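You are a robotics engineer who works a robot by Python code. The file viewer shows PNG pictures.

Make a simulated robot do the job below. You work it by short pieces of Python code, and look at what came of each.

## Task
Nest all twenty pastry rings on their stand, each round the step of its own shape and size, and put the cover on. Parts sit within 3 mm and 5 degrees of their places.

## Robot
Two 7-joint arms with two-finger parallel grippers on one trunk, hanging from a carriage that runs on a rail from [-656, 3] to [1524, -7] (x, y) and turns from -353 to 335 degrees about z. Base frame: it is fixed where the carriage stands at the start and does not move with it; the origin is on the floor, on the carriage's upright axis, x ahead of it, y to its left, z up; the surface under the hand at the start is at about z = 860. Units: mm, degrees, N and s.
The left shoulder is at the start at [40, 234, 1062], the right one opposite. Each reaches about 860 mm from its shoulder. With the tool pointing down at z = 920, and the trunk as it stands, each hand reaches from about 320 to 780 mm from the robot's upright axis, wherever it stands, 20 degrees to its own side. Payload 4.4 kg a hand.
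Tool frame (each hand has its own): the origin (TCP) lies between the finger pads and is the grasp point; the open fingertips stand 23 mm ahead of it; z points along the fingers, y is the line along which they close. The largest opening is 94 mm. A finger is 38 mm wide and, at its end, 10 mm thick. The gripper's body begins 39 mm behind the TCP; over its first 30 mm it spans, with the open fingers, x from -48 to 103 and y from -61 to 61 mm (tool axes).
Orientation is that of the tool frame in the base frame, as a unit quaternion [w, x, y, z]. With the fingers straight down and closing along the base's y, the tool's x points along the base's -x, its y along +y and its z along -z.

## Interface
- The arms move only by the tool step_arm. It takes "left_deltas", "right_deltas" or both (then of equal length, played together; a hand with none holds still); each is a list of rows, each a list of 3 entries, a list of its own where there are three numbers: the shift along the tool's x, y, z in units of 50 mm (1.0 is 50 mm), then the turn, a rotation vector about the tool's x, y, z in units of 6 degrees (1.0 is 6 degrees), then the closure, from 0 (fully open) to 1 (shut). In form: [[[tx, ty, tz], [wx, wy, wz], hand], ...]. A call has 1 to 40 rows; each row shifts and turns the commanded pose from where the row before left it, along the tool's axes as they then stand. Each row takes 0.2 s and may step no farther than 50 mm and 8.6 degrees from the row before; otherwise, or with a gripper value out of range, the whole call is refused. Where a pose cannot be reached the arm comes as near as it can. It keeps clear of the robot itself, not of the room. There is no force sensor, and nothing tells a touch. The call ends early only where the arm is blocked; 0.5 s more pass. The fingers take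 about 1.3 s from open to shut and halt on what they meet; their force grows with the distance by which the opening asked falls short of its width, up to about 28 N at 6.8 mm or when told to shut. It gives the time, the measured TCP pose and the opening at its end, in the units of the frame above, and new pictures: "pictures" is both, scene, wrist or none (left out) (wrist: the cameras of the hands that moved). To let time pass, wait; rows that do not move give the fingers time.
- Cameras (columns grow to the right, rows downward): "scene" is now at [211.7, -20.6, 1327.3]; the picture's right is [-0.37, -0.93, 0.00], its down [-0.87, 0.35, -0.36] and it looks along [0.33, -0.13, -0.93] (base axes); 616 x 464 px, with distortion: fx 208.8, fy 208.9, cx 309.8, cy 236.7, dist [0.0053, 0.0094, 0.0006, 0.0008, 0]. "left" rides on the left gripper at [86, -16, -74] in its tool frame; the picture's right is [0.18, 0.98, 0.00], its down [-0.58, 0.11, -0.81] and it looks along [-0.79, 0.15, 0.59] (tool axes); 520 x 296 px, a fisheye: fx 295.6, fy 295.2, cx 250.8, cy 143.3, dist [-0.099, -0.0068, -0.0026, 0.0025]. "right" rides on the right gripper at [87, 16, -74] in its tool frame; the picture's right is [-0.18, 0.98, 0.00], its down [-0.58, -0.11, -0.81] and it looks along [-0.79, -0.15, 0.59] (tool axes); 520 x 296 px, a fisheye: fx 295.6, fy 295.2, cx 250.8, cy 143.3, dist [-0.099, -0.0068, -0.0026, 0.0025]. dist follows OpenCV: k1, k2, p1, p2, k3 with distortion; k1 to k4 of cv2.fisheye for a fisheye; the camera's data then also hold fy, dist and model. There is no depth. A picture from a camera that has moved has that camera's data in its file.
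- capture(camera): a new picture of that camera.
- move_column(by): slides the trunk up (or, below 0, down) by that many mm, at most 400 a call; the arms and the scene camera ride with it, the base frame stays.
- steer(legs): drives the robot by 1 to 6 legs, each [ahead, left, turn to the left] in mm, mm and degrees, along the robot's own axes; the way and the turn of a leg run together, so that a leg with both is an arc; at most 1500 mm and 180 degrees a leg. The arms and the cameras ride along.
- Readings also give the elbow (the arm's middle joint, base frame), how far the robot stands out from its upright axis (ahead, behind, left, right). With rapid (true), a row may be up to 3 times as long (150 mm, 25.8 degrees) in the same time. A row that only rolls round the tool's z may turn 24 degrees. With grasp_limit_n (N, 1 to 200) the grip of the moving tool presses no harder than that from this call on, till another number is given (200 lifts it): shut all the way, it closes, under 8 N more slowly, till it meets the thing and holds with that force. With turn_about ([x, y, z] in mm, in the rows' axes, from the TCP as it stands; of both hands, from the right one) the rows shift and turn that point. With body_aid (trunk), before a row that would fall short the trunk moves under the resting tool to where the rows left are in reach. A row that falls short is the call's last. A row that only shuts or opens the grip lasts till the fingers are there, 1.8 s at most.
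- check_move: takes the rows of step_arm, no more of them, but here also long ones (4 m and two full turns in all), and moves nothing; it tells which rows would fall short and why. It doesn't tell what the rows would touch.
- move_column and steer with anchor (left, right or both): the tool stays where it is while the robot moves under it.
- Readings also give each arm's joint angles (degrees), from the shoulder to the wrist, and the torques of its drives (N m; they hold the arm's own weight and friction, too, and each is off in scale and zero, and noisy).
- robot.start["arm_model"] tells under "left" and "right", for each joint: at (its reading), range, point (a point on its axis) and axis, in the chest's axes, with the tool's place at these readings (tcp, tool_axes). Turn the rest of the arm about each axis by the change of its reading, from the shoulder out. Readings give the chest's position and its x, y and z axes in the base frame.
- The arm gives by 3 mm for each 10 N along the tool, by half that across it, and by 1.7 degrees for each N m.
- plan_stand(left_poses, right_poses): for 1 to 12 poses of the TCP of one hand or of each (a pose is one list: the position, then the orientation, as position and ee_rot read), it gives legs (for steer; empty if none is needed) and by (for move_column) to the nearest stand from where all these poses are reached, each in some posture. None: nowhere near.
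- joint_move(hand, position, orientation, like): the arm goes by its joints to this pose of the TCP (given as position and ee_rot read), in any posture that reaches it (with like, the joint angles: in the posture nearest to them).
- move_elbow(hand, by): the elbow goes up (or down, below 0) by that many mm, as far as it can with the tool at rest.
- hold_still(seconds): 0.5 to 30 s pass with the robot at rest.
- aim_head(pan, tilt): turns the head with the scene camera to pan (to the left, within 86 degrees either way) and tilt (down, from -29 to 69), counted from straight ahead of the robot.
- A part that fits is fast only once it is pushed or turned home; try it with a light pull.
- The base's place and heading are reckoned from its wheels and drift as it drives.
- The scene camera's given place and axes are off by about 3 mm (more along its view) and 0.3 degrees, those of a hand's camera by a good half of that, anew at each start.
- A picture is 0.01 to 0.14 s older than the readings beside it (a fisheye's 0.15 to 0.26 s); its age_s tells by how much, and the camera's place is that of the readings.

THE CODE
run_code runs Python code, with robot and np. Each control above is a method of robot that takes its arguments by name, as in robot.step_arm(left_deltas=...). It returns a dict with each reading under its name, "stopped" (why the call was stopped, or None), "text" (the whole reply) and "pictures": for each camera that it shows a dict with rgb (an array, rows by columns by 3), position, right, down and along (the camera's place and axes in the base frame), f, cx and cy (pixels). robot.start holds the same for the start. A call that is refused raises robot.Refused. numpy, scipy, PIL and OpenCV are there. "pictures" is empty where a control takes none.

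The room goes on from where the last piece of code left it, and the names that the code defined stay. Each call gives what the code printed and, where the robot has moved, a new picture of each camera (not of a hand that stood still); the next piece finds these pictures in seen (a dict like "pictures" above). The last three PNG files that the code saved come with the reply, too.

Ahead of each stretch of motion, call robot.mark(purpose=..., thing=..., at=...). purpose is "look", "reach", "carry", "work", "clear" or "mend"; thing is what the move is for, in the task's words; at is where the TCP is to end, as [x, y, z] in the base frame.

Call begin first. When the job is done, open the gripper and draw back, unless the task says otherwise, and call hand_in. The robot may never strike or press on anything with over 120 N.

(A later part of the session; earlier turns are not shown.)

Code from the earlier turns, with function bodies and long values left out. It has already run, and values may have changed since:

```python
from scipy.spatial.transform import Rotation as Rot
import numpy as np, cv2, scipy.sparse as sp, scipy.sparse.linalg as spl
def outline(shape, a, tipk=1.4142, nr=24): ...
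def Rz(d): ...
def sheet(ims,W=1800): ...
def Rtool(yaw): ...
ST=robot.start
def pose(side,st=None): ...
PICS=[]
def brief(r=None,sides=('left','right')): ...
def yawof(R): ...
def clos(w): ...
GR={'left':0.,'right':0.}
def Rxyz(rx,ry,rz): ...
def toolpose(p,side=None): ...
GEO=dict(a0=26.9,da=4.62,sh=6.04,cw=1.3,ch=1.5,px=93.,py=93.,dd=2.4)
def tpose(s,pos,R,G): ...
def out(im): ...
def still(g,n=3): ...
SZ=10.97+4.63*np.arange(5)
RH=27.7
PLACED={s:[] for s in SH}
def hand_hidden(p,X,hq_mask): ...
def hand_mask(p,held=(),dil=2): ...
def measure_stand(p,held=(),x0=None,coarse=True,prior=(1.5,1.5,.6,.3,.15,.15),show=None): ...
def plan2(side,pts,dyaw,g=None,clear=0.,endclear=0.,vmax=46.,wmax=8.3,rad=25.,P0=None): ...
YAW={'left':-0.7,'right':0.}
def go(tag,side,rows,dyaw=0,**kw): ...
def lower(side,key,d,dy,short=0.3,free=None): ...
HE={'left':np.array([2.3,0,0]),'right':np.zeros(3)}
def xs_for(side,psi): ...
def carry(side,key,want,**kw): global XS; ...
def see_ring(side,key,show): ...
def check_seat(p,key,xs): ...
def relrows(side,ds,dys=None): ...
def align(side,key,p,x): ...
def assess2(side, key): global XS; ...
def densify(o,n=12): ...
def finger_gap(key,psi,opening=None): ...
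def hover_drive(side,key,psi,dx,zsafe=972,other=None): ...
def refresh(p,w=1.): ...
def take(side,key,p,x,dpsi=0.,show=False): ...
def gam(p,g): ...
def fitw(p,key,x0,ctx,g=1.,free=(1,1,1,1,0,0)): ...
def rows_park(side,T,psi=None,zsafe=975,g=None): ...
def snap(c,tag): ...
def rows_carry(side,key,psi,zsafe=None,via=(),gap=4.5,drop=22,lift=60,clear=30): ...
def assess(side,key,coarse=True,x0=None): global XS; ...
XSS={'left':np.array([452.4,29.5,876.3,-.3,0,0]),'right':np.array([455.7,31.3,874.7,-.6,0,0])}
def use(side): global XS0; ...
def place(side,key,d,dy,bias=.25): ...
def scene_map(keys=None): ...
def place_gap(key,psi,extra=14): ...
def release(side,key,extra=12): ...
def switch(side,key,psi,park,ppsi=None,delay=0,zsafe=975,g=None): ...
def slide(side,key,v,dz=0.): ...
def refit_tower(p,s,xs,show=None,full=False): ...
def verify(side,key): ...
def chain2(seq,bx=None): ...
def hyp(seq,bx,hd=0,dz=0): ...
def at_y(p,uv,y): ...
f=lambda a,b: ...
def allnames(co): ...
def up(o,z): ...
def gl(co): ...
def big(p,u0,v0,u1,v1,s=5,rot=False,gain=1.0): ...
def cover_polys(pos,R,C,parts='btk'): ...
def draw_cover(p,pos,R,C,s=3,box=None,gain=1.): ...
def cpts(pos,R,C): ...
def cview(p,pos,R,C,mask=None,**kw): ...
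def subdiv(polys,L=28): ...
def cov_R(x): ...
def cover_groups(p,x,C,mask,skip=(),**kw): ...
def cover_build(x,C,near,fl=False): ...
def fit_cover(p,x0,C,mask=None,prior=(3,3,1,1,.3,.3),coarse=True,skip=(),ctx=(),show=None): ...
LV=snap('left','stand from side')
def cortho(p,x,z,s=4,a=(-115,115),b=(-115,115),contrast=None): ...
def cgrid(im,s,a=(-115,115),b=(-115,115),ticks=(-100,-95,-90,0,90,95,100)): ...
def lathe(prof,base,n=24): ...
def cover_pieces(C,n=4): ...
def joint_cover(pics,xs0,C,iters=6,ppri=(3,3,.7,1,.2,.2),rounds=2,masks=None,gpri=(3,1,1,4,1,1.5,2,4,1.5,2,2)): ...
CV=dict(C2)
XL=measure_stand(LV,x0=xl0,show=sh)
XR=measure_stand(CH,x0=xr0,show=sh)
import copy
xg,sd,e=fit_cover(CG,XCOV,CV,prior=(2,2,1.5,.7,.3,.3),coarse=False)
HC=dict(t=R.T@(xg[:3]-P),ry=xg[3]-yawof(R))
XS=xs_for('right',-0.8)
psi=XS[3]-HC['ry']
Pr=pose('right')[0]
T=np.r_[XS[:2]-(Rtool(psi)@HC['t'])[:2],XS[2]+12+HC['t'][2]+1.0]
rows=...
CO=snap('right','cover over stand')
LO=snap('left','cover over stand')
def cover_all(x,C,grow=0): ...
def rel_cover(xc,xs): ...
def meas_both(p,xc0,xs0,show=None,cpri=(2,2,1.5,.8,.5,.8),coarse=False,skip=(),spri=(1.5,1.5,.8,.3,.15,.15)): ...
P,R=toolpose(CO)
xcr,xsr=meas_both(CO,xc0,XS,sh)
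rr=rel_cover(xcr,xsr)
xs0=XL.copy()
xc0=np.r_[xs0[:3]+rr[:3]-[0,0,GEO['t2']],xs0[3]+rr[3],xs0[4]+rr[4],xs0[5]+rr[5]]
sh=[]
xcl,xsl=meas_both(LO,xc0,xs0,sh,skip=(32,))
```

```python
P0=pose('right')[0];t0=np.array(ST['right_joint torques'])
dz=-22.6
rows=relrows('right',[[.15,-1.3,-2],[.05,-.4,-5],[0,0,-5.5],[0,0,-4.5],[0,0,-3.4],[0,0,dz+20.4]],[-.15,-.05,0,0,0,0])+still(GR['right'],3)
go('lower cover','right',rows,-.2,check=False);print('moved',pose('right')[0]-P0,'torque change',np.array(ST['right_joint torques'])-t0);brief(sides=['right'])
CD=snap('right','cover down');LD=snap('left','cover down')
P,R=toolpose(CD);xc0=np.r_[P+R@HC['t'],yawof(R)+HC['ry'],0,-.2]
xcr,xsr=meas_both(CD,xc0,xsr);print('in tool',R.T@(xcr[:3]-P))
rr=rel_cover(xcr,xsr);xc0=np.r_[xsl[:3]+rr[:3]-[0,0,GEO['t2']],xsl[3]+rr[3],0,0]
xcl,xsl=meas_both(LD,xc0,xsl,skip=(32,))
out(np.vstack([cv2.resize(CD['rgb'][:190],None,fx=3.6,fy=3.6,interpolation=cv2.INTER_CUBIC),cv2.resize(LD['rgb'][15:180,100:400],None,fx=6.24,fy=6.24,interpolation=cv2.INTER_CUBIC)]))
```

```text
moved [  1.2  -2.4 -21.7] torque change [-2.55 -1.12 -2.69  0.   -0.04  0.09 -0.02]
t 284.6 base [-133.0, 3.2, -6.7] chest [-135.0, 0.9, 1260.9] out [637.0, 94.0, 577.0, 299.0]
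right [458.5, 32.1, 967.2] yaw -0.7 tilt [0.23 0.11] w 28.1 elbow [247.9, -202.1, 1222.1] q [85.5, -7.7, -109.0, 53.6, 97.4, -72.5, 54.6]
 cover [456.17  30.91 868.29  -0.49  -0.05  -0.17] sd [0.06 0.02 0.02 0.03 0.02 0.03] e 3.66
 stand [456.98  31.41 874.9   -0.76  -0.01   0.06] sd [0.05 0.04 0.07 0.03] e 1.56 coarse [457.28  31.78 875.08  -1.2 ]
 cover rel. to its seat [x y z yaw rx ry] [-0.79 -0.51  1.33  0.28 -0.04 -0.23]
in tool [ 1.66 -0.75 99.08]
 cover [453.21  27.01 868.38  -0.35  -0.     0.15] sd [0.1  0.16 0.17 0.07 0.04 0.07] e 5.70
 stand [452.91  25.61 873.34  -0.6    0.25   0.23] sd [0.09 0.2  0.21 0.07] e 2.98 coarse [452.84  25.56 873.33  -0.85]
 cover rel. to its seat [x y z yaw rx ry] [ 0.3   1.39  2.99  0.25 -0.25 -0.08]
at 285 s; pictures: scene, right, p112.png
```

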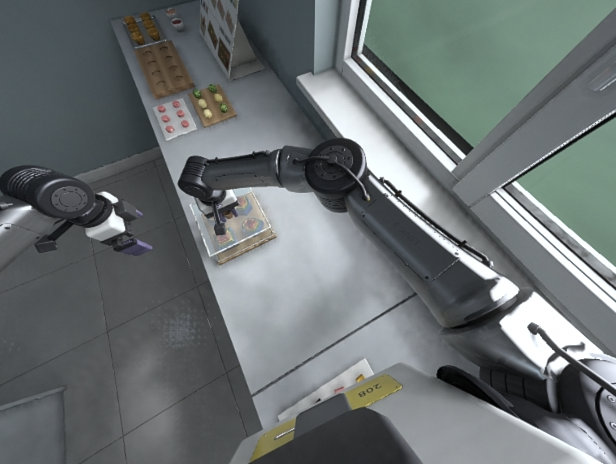

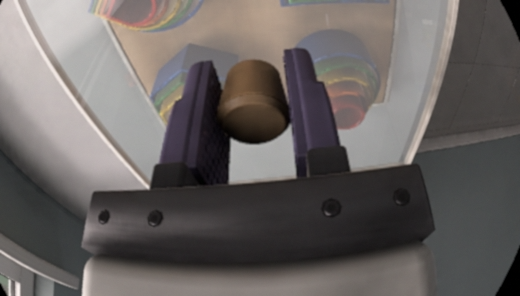

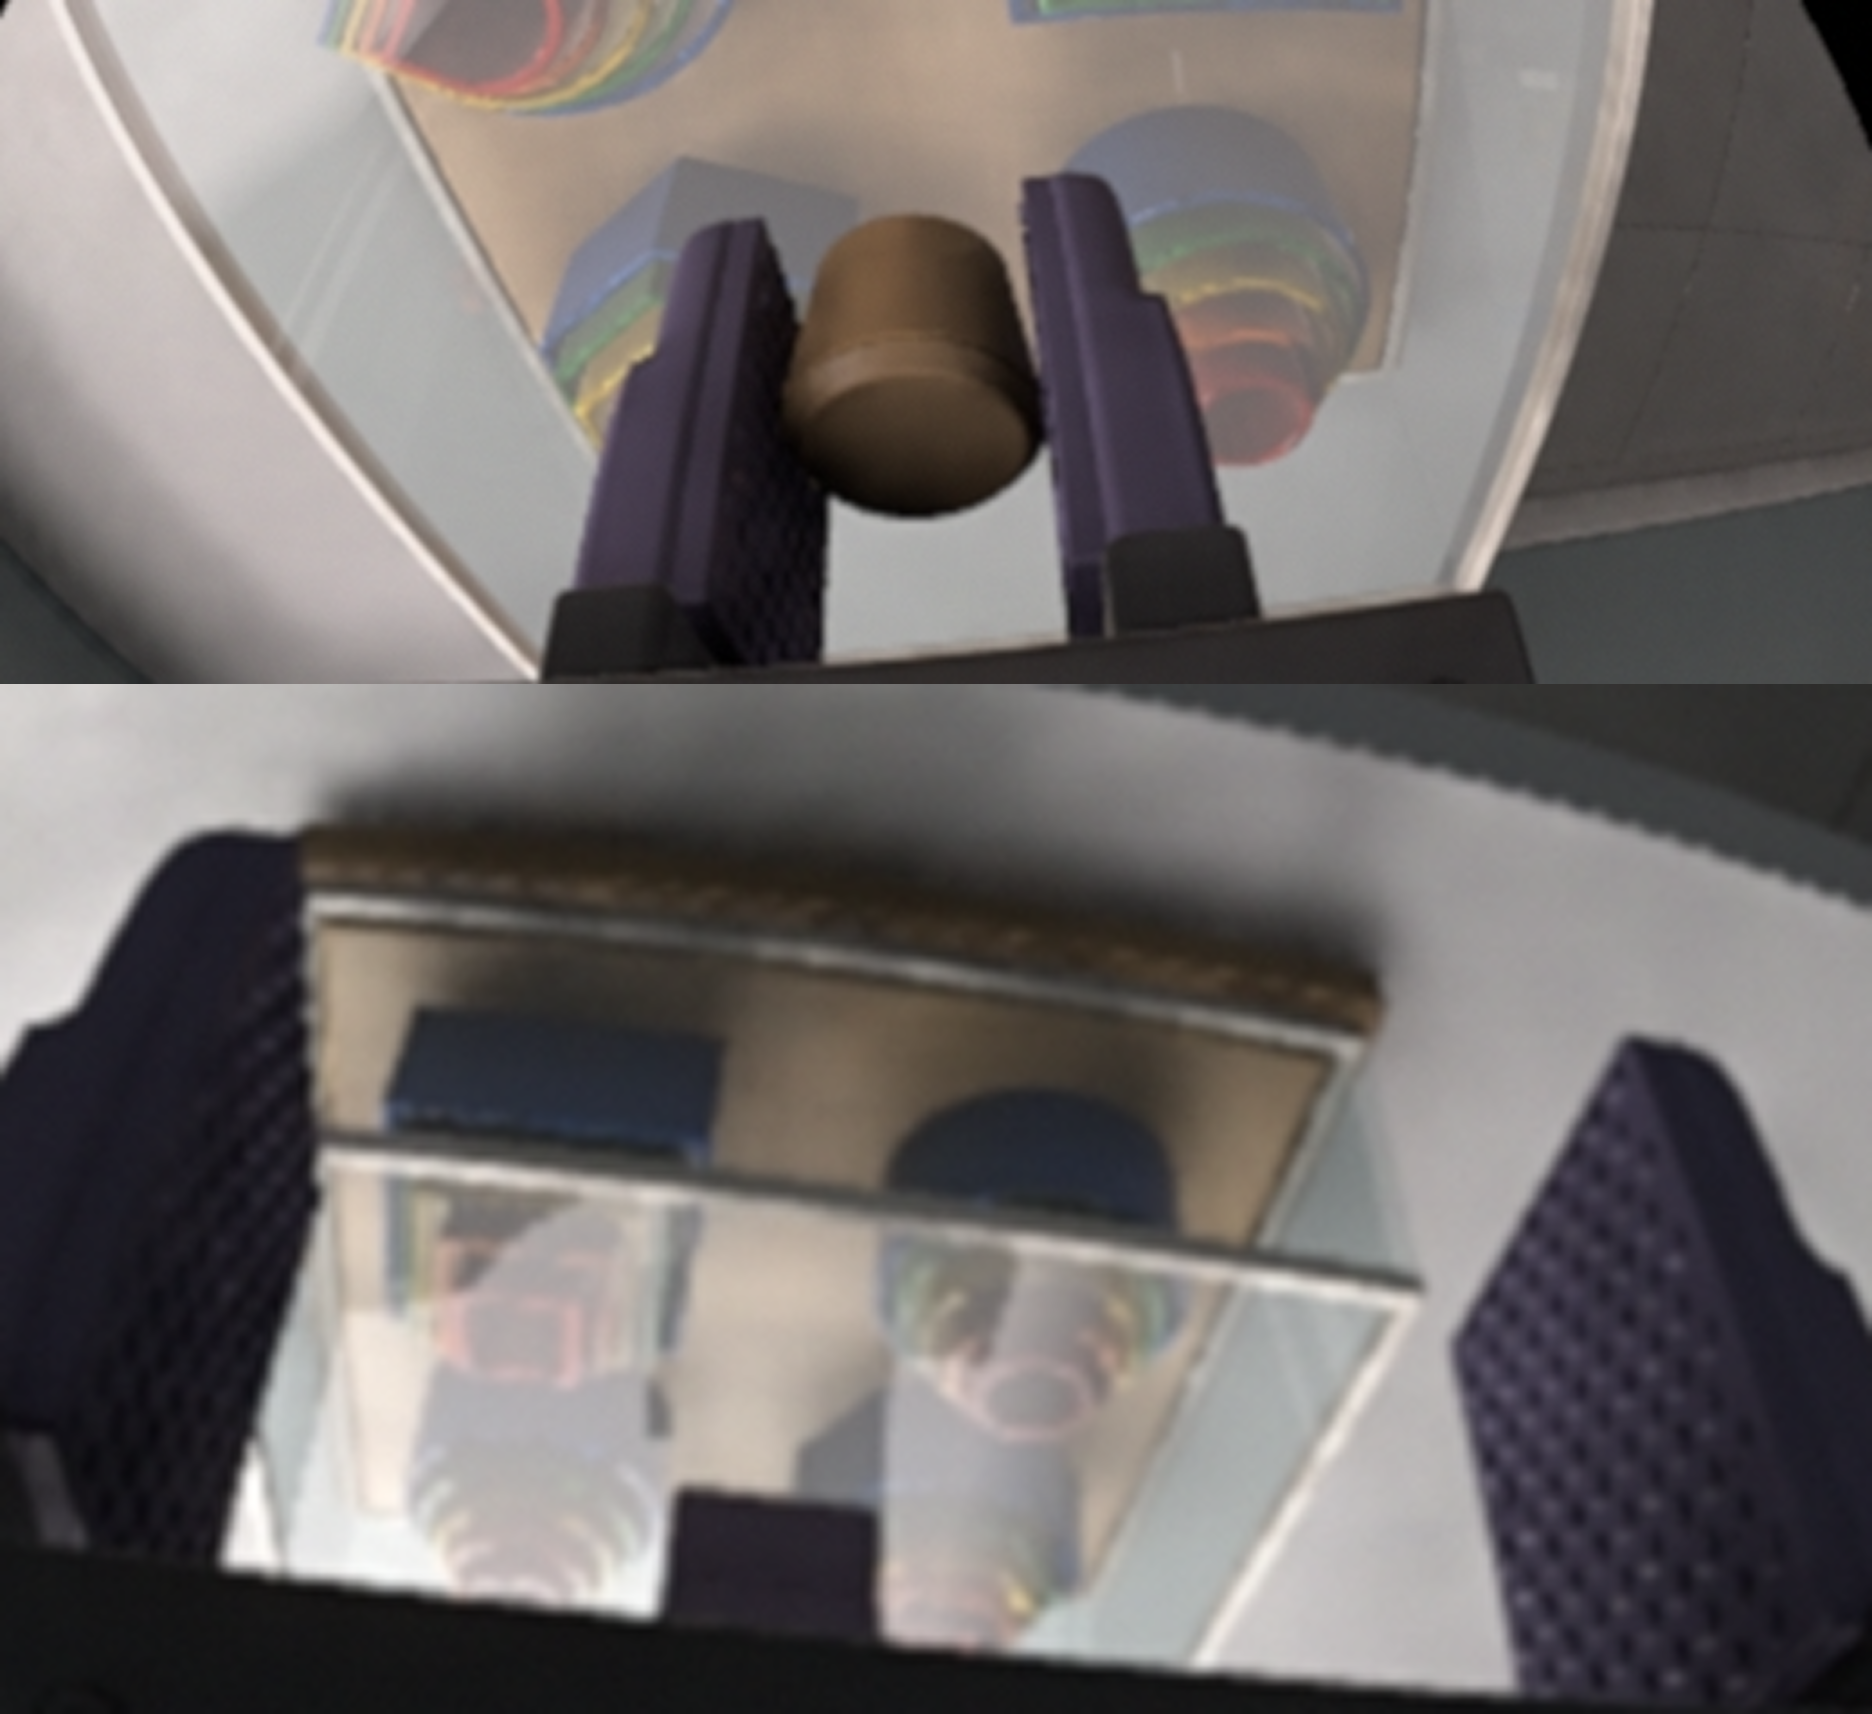

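```python
robot.mark(purpose='clear',thing='cover',at=[450.,-130.,1060.])
go('release cover','right',still(clos(60),1),check=False);brief(sides=['right'])
CR=snap('right','cover released');LR=snap('left','cover released')
xcr2,xsr2=meas_both(CR,xcr,xsr)
xcl2,xsl2=meas_both(LR,xcl,xsl,skip=(32,))
out(np.vstack([cv2.resize(CR['rgb'][:190],None,fx=3.6,fy=3.6,interpolation=cv2.INTER_CUBIC),cv2.resize(LR['rgb'][15:180,100:400],None,fx=6.24,fy=6.24,interpolation=cv2.INTER_CUBIC)]))
```

```text
t 285.8 base [-133.0, 3.2, -6.7] chest [-134.8, 1.4, 1260.9] out [637.0, 94.0, 577.0, 299.0]
right [458.9, 33.3, 967.3] yaw -0.8 tilt [-0.11  0.12] w 59.6 elbow [248.4, -197.9, 1225.4] q [85.4, -8.0, -108.9, 53.2, 97.5, -72.6, 54.5]
 cover [457.92  30.17 866.79  -0.05   0.78  -0.52] sd [0.09 0.03 0.04 0.05 0.02 0.05] e 4.31
 stand [456.38  29.7  874.82  -0.81  -0.22  -0.02] sd [0.06 0.04 0.07 0.04] e 1.66 coarse [456.54  29.96 875.24  -1.08]
 cover rel. to its seat [x y z yaw rx ry] [ 1.54  0.52 -0.07  0.75  1.   -0.5 ]
 cover [453.2   26.43 868.14  -0.51   0.1    0.32] sd [0.11 0.17 0.17 0.07 0.04 0.07] e 5.46
 stand [453.54  26.57 874.21  -0.22   0.12   0.3 ] sd [0.08 0.21 0.23 0.07] e 3.02 coarse [453.13  25.28 873.56  -0.59]
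 cover rel. to its seat [x y z yaw rx ry] [-0.31 -0.15  1.88 -0.29 -0.02  0.02]
at 286 s; pictures: scene, right, p113.png
```

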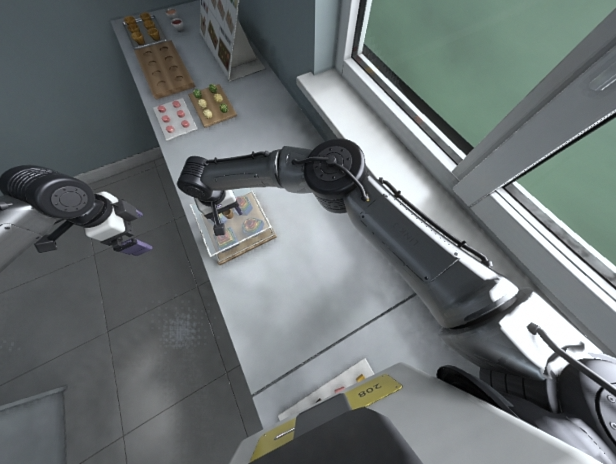

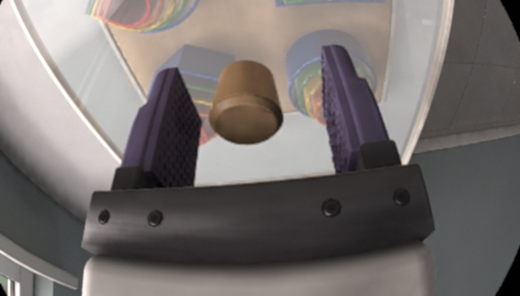

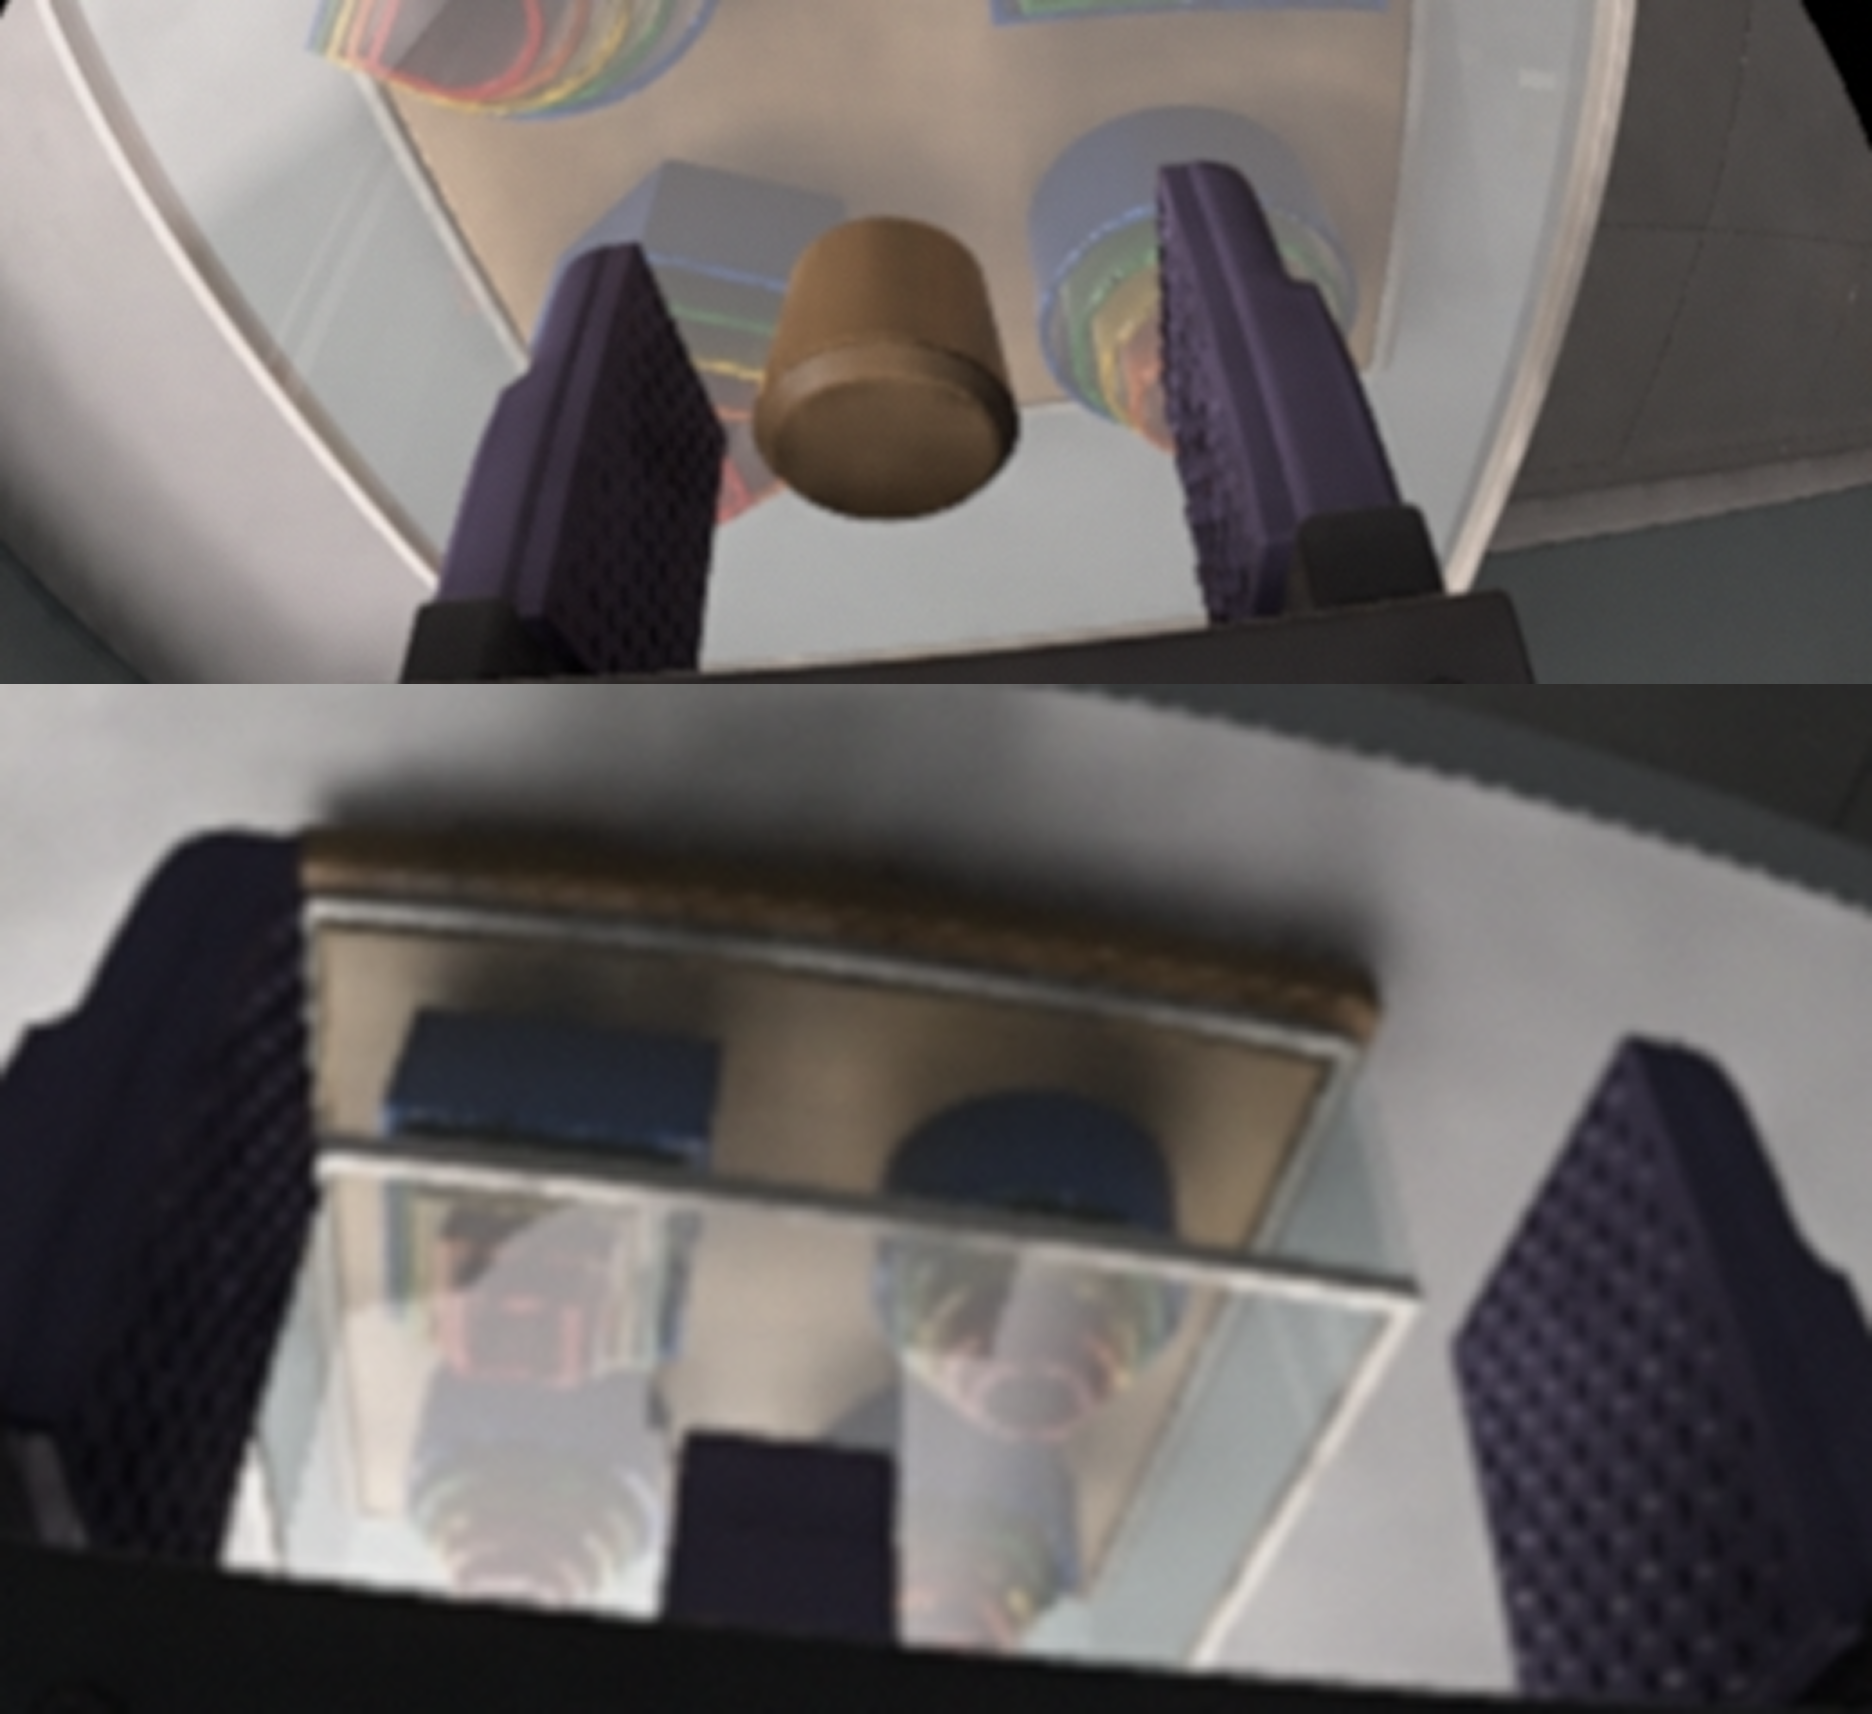

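```python
P=pose('right')[0]
rows=plan2('right',[[P[0],P[1],1035],[430,-135,1055]],0,rad=35)+still(GR['right'],3)
go('draw back','right',rows,0);brief()
CF=snap('right','final');LF=snap('left','final');SF=robot.capture(camera='scene')['pictures']['scene']
xs0=xs_for('right',0);xs0[:2]=[457,32];xc0=np.r_[xs0[:2],xs0[2]-7,xs0[3:]];sh=[]
xcf,xsf=meas_both(CF,xc0,xs0,sh,coarse=True,cpri=(3,3,2,.8,.5,.5))
xclf,xslf=meas_both(LF,xcl2,xsl2,skip=(32,))
out(np.hstack([cv2.resize(CF['rgb'][0:170,330:520],None,fx=5,fy=5,interpolation=cv2.INTER_CUBIC),cv2.resize(SF['rgb'][175:275,180:290],None,fx=8.5,fy=8.5,interpolation=cv2.INTER_CUBIC)]))
out(draw_cover(CF,xcf[:3],cov_R(xcf),CV,s=6,box=(280,0,520,180)))
```

```text
t 288.1 base [-133.0, 3.1, -6.7] chest [-135.2, 0.5, 1264.1] out [628.0, 94.0, 576.0, 413.0]
left [454.3, 235.3, 1060.8] yaw -90.0 tilt [-0.57 -0.41] w 94.2 elbow [224.3, 464.3, 1243.2] q [85.6, 51.0, -90.3, 93.9, 87.6, -86.6, -40.0]
right [428.1, -138.4, 1051.6] yaw -0.8 tilt [0.23 0.11] w 60.0 elbow [222.8, -381.0, 1292.8] q [96.1, 20.1, -107.4, 84.2, 97.4, -75.3, 56.0]
 cover [459.04  33.25 865.35   0.08   0.69  -0.21] sd [0.13 0.09 0.13 0.07 0.05 0.07] e 5.31
 stand [456.42  32.8  874.75  -0.55   0.04   0.03] sd [0.15 0.11 0.19 0.11] e 1.91 coarse [456.88  32.67 874.87  -0.22]
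 cover rel. to its seat [x y z yaw rx ry] [ 2.62  0.47 -1.45  0.64  0.65 -0.23]
 cover [453.56  25.82 867.65  -0.44   0.1    0.24] sd [0.09 0.13 0.14 0.06 0.03 0.06] e 5.51
 stand [452.96  25.97 874.35  -0.57   0.29   0.31] sd [0.08 0.18 0.21 0.06] e 2.75 coarse [452.94  25.4  874.21  -0.75]
 cover rel. to its seat [x y z yaw rx ry] [ 0.63 -0.18  1.26  0.13 -0.19 -0.07]
at 288 s; pictures: scene, right, p114.png, p115.png
```

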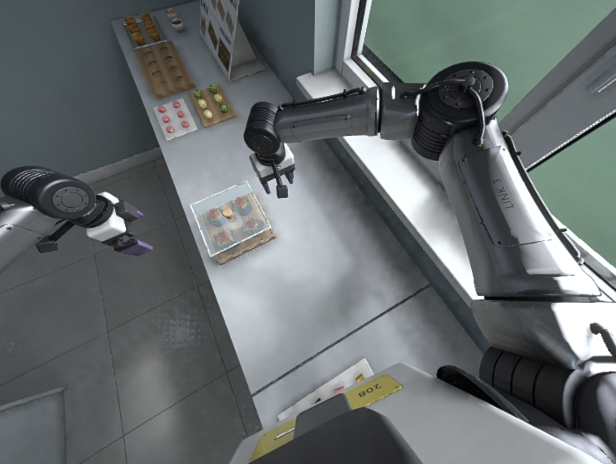

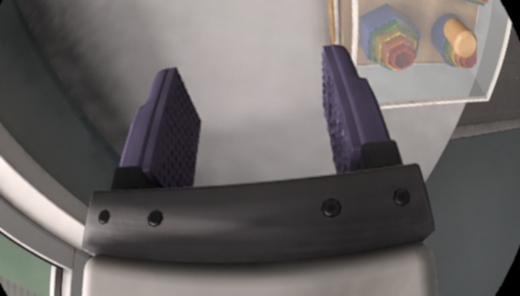

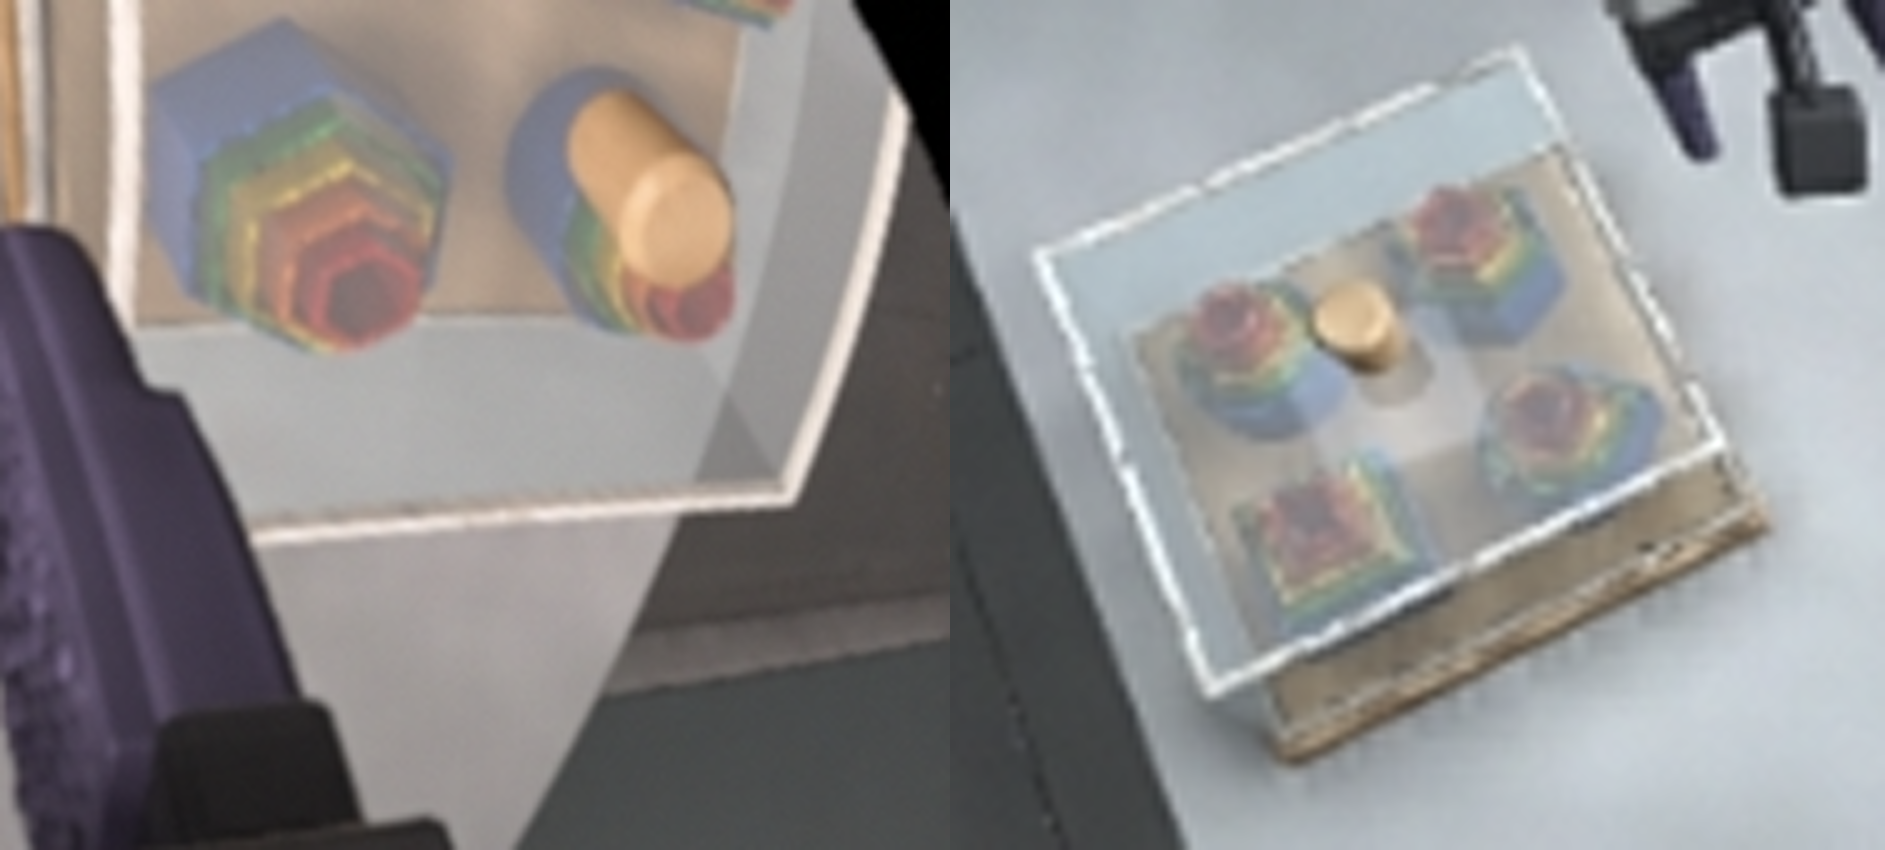

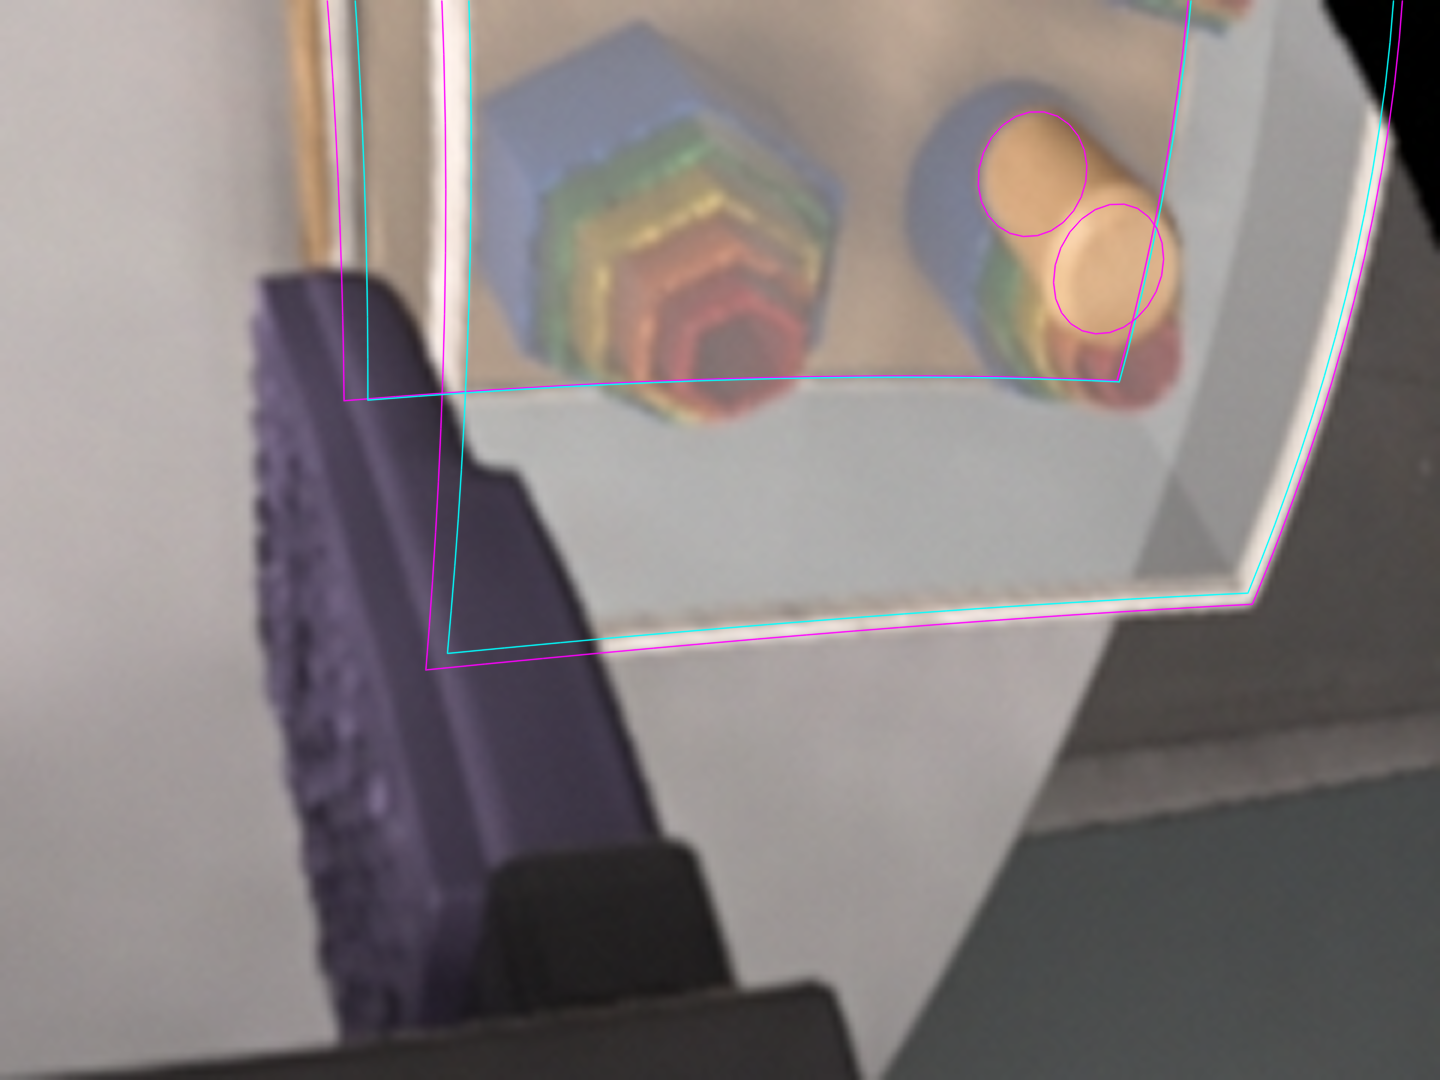

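```python
sk=tuple(range(16))
for p_,xs_ in((CR,xsr2),(CF,xsf)):
    xc0=np.r_[xs_[:2],xs_[2]-7,xs_[3:]]
    xc_,sd,e=fit_cover(p_,xc0,CV,prior=(3,3,3,1,.7,.7),coarse=True,skip=sk);print(p_['tag'],'e %.2f'%e,'rel',rel_cover(xc_,xs_))
out(draw_cover(CF,xc_[:3],cov_R(xc_),CV,s=6,box=(280,0,520,180)))
_P=copy.deepcopy(PLACED)
for s_ in('hex',): refit_tower(CF,s_,xsf,full=True)
for s_ in('drop','round'): refit_tower(CD,s_,xsr,full=True)
PLACED.update(_P)
out(cv2.resize(SF['rgb'],None,fx=3,fy=3,interpolation=cv2.INTER_CUBIC))
```

```text
cover released e 2.75 rel [-0.9  -0.71  1.32  0.3   0.13 -0.01]
final e 4.60 rel [ 2.3   0.19 -1.07  0.6   0.63 -0.03]
  hex offsets [('red', 0.3, 0.9, -1.1, -0.8), ('orange', -0.2, 0.3, 0.4, 0.5), ('yellow', 0.3, -0.1, 1.1, -0.3), ('green', 0.2, 0.5, 0.5, -0.8), ('blue', -0.1, -0.4, -0.9, 0.7)] e 2.69
  drop offsets [('red', 0.3, -0.5, 6.0, -1.4), ('orange', -0.6, 0.2, 1.0, 0.3), ('yellow', 0.4, -0.4, -0.5, 0.5), ('green', -0.1, 0.3, 0.1, 0.5), ('blue', 0.9, 0.5, -0.8, -0.1)] e 2.33
  round offsets [('red', 2.0, 1.4, 0.0, -1.4), ('orange', 0.1, -0.1, 0.0, 0.3), ('yellow', -0.9, 0.3, 0.0, 0.6), ('green', -0.4, 1.2, 0.0, 0.0), ('blue', 0.4, 0.3, 0.0, -0.4)] e 1.53
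at 288 s; pictures: p116.png, p117.png
```

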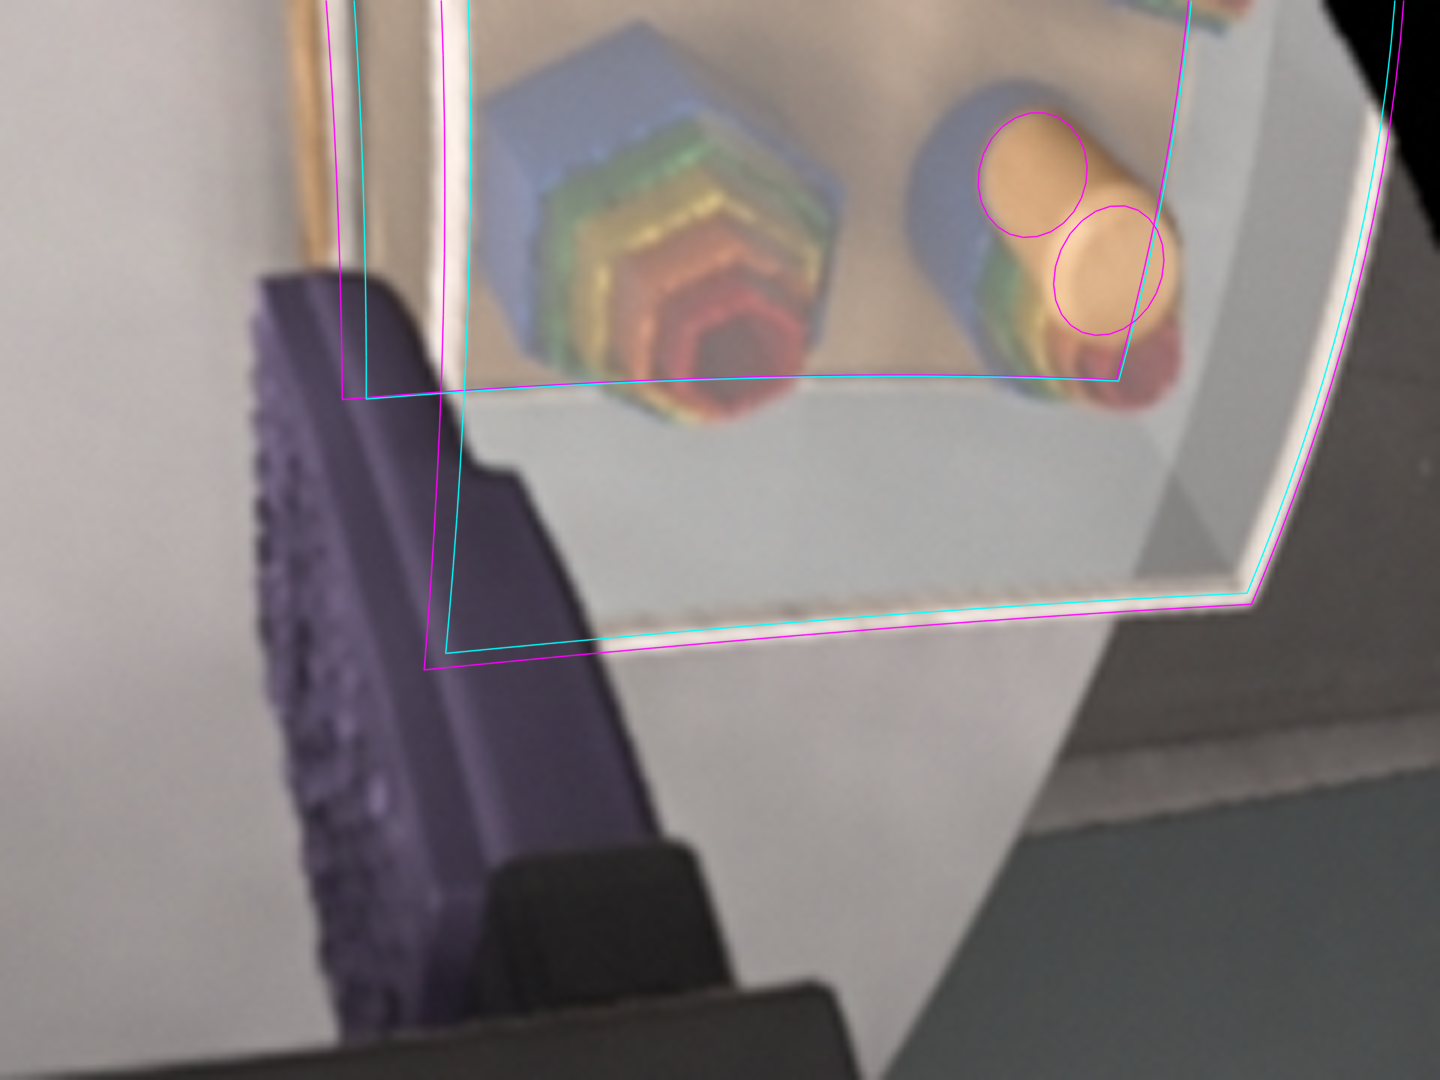

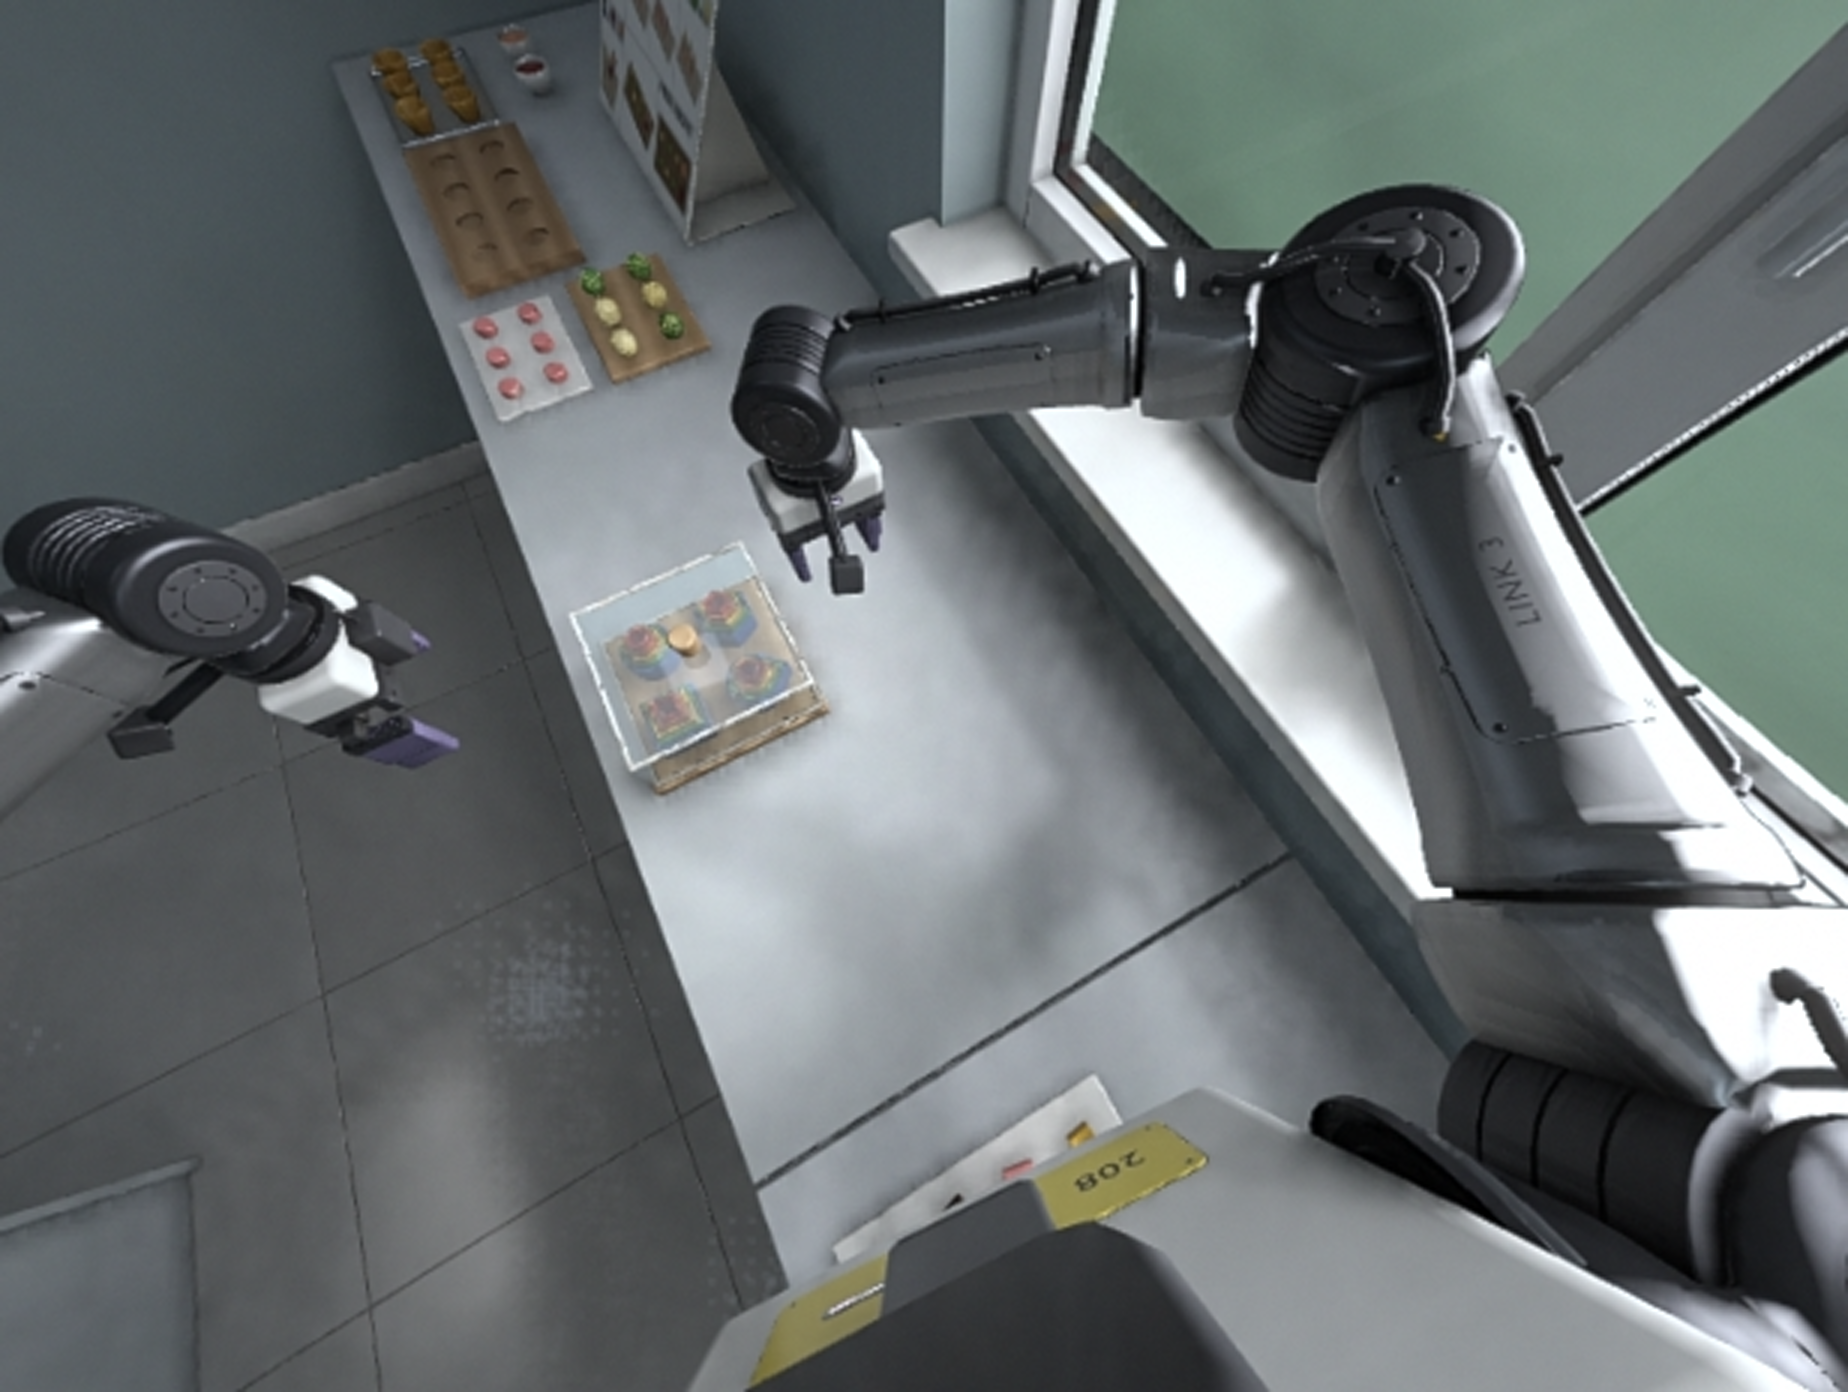

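```python
_P=copy.deepcopy(PLACED);sh=[]
for i,p_ in enumerate(PICS):
    if 'xs' in p_ and i>=53:
        xs_=p_['xs'];tp,tR=tpose('drop',xs_[:3],Rxyz(xs_[4],xs_[5],xs_[3]),GEO)
        X=up(outline('drop',SZ[0]),4*GEO['sh']+RH)@tR.T+tp;vis=(~hand_hidden(p_,X,hand_mask(p_))).mean()
        if vis>.85:
            print(i,p_['cam'],p_['tag'],'vis %.2f'%vis,'dist %.0f'%np.linalg.norm(X.mean(0)-p_['position']))
            PLACED['drop']=[(q[0],q[1],q[2],3. if q[0]==0 else q[3]) for q in _P['drop']]
            refit_tower(p_,'drop',xs_,show=sh if len(sh)<4 else None,full=True)
PLACED.update(copy.deepcopy(_P))
refit_tower(CR,'drop',xsr2,show=sh,full=True)
PLACED.update(_P)
out(sheet(sh,1900)[:1900])
```

```text
drop offsets [('red', 0.5, -0.7, 1.9, -1.7), ('orange', -0.3, -0.1, 0.1, -0.1), ('yellow', -0.1, -0.0, 0.8, 1.3), ('green', -0.5, 0.7, 1.4, 0.5), ('blue', 0.7, 0.7, -0.6, 0.2)] e 2.65
at 288 s; pictures: p118.png
```

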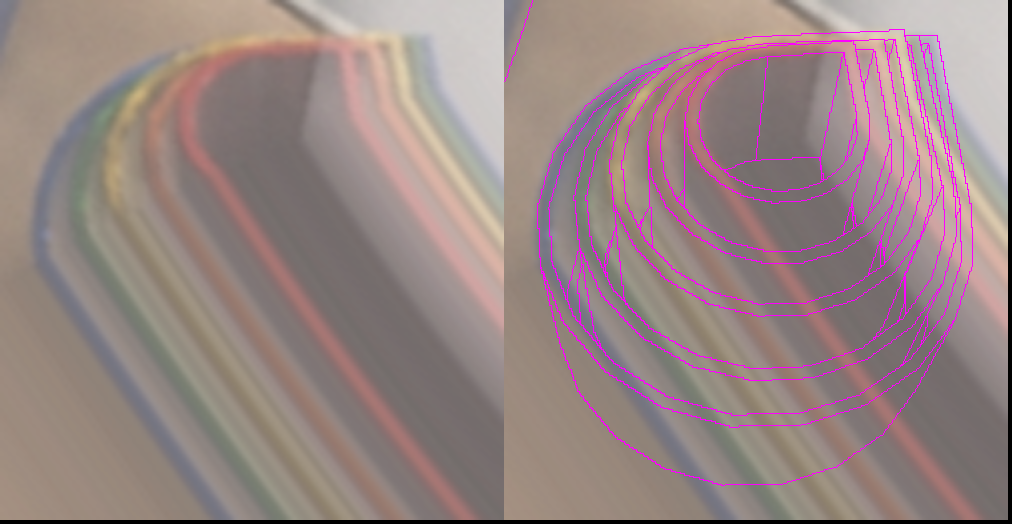

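```python
_P=copy.deepcopy(PLACED);sh=[];res=[]
for i,p_ in enumerate(PICS):
    if i<53 or i>99: continue
    xs_=p_.get('xs')
    if xs_ is None:
        x_=XSS[p_['cam']].copy();x_[:3]+=Rz(yawof(toolpose(p_)[1]))@HE[p_['cam']]
    else: x_=xs_
    tp,tR=tpose('drop',x_[:3],Rxyz(x_[4],x_[5],x_[3]),GEO)
    X=up(outline('drop',SZ[0]),4*GEO['sh']+RH)@tR.T+tp;vis=(~hand_hidden(p_,X,hand_mask(p_))).mean()
    if vis>.5: res.append((i,p_['cam'],p_['tag'],round(vis,2),round(float(np.linalg.norm(X.mean(0)-p_['position']))),xs_ is not None))
for r_ in res: print(r_)
for i,*_,has in [r_ for r_ in res if r_[-1]][:4]:
    PLACED['drop']=[(q[0],q[1],q[2],3. if q[0]==0 else q[3]) for q in _P['drop']]
    print(i);refit_tower(PICS[i],'drop',PICS[i]['xs'],show=sh,full=True)
PLACED.update(_P)
if sh: out(sheet(sh,1900)[:1900])
```

```text
(54, 'right', 'over blue drop ring', np.float64(1.0), 137, False)
(55, 'right', 'released blue drop ring', np.float64(0.56), 99, True)
(68, 'left', 'over green round ring', np.float64(0.72), 220, False)
(77, 'left', 'released yellow hexagon ring', np.float64(0.56), 96, True)
(81, 'left', 'low green hexagon ring', np.float64(0.72), 94, False)
(82, 'left', 'low green hexagon ring', np.float64(0.67), 92, False)
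(83, 'left', 'released green hexagon ring', np.float64(0.61), 91, True)
(87, 'right', 'released blue hexagon ring', np.float64(0.56), 91, True)
(97, 'right', 'cover from park', np.float64(1.0), 365, False)
55
  drop offsets [('red', -0.4, -0.4, 1.8, 0.2), ('orange', -0.7, -0.1, 1.2, -0.3), ('yellow', 0.7, -0.4, -0.7, -0.6), ('green', 0.2, -0.0, 0.1, -0.8), ('blue', 0.7, 0.8, 0.4, -0.6)] e 3.27
77
  drop offsets [('red', -0.1, 0.1, 1.0, -0.1), ('orange', -0.4, 0.7, 1.0, 0.9), ('yellow', 0.7, -0.3, -1.2, 0.3), ('green', 0.1, -0.4, -0.4, -0.0), ('blue', 0.7, 1.3, -0.5, 1.1)] e 3.33
83
  drop offsets [('red', -0.2, -0.1, 0.8, -0.2), ('orange', -0.6, 0.4, 1.8, 0.4), ('yellow', 0.6, -0.4, -1.1, 0.1), ('green', 0.1, -1.0, -0.6, -0.7), ('blue', 0.7, 0.6, 0.0, 0.1)] e 3.40
87
  drop offsets [('red', -0.6, 1.0, 2.5, -0.8), ('orange', -0.7, -0.1, 1.6, -0.1), ('yellow', 0.6, -0.5, -2.7, -0.0), ('green', 0.1, -0.7, -3.0, 0.1), ('blue', 0.8, -0.3, -3.5, 0.6)] e 3.59
at 288 s; pictures: p119.png
```

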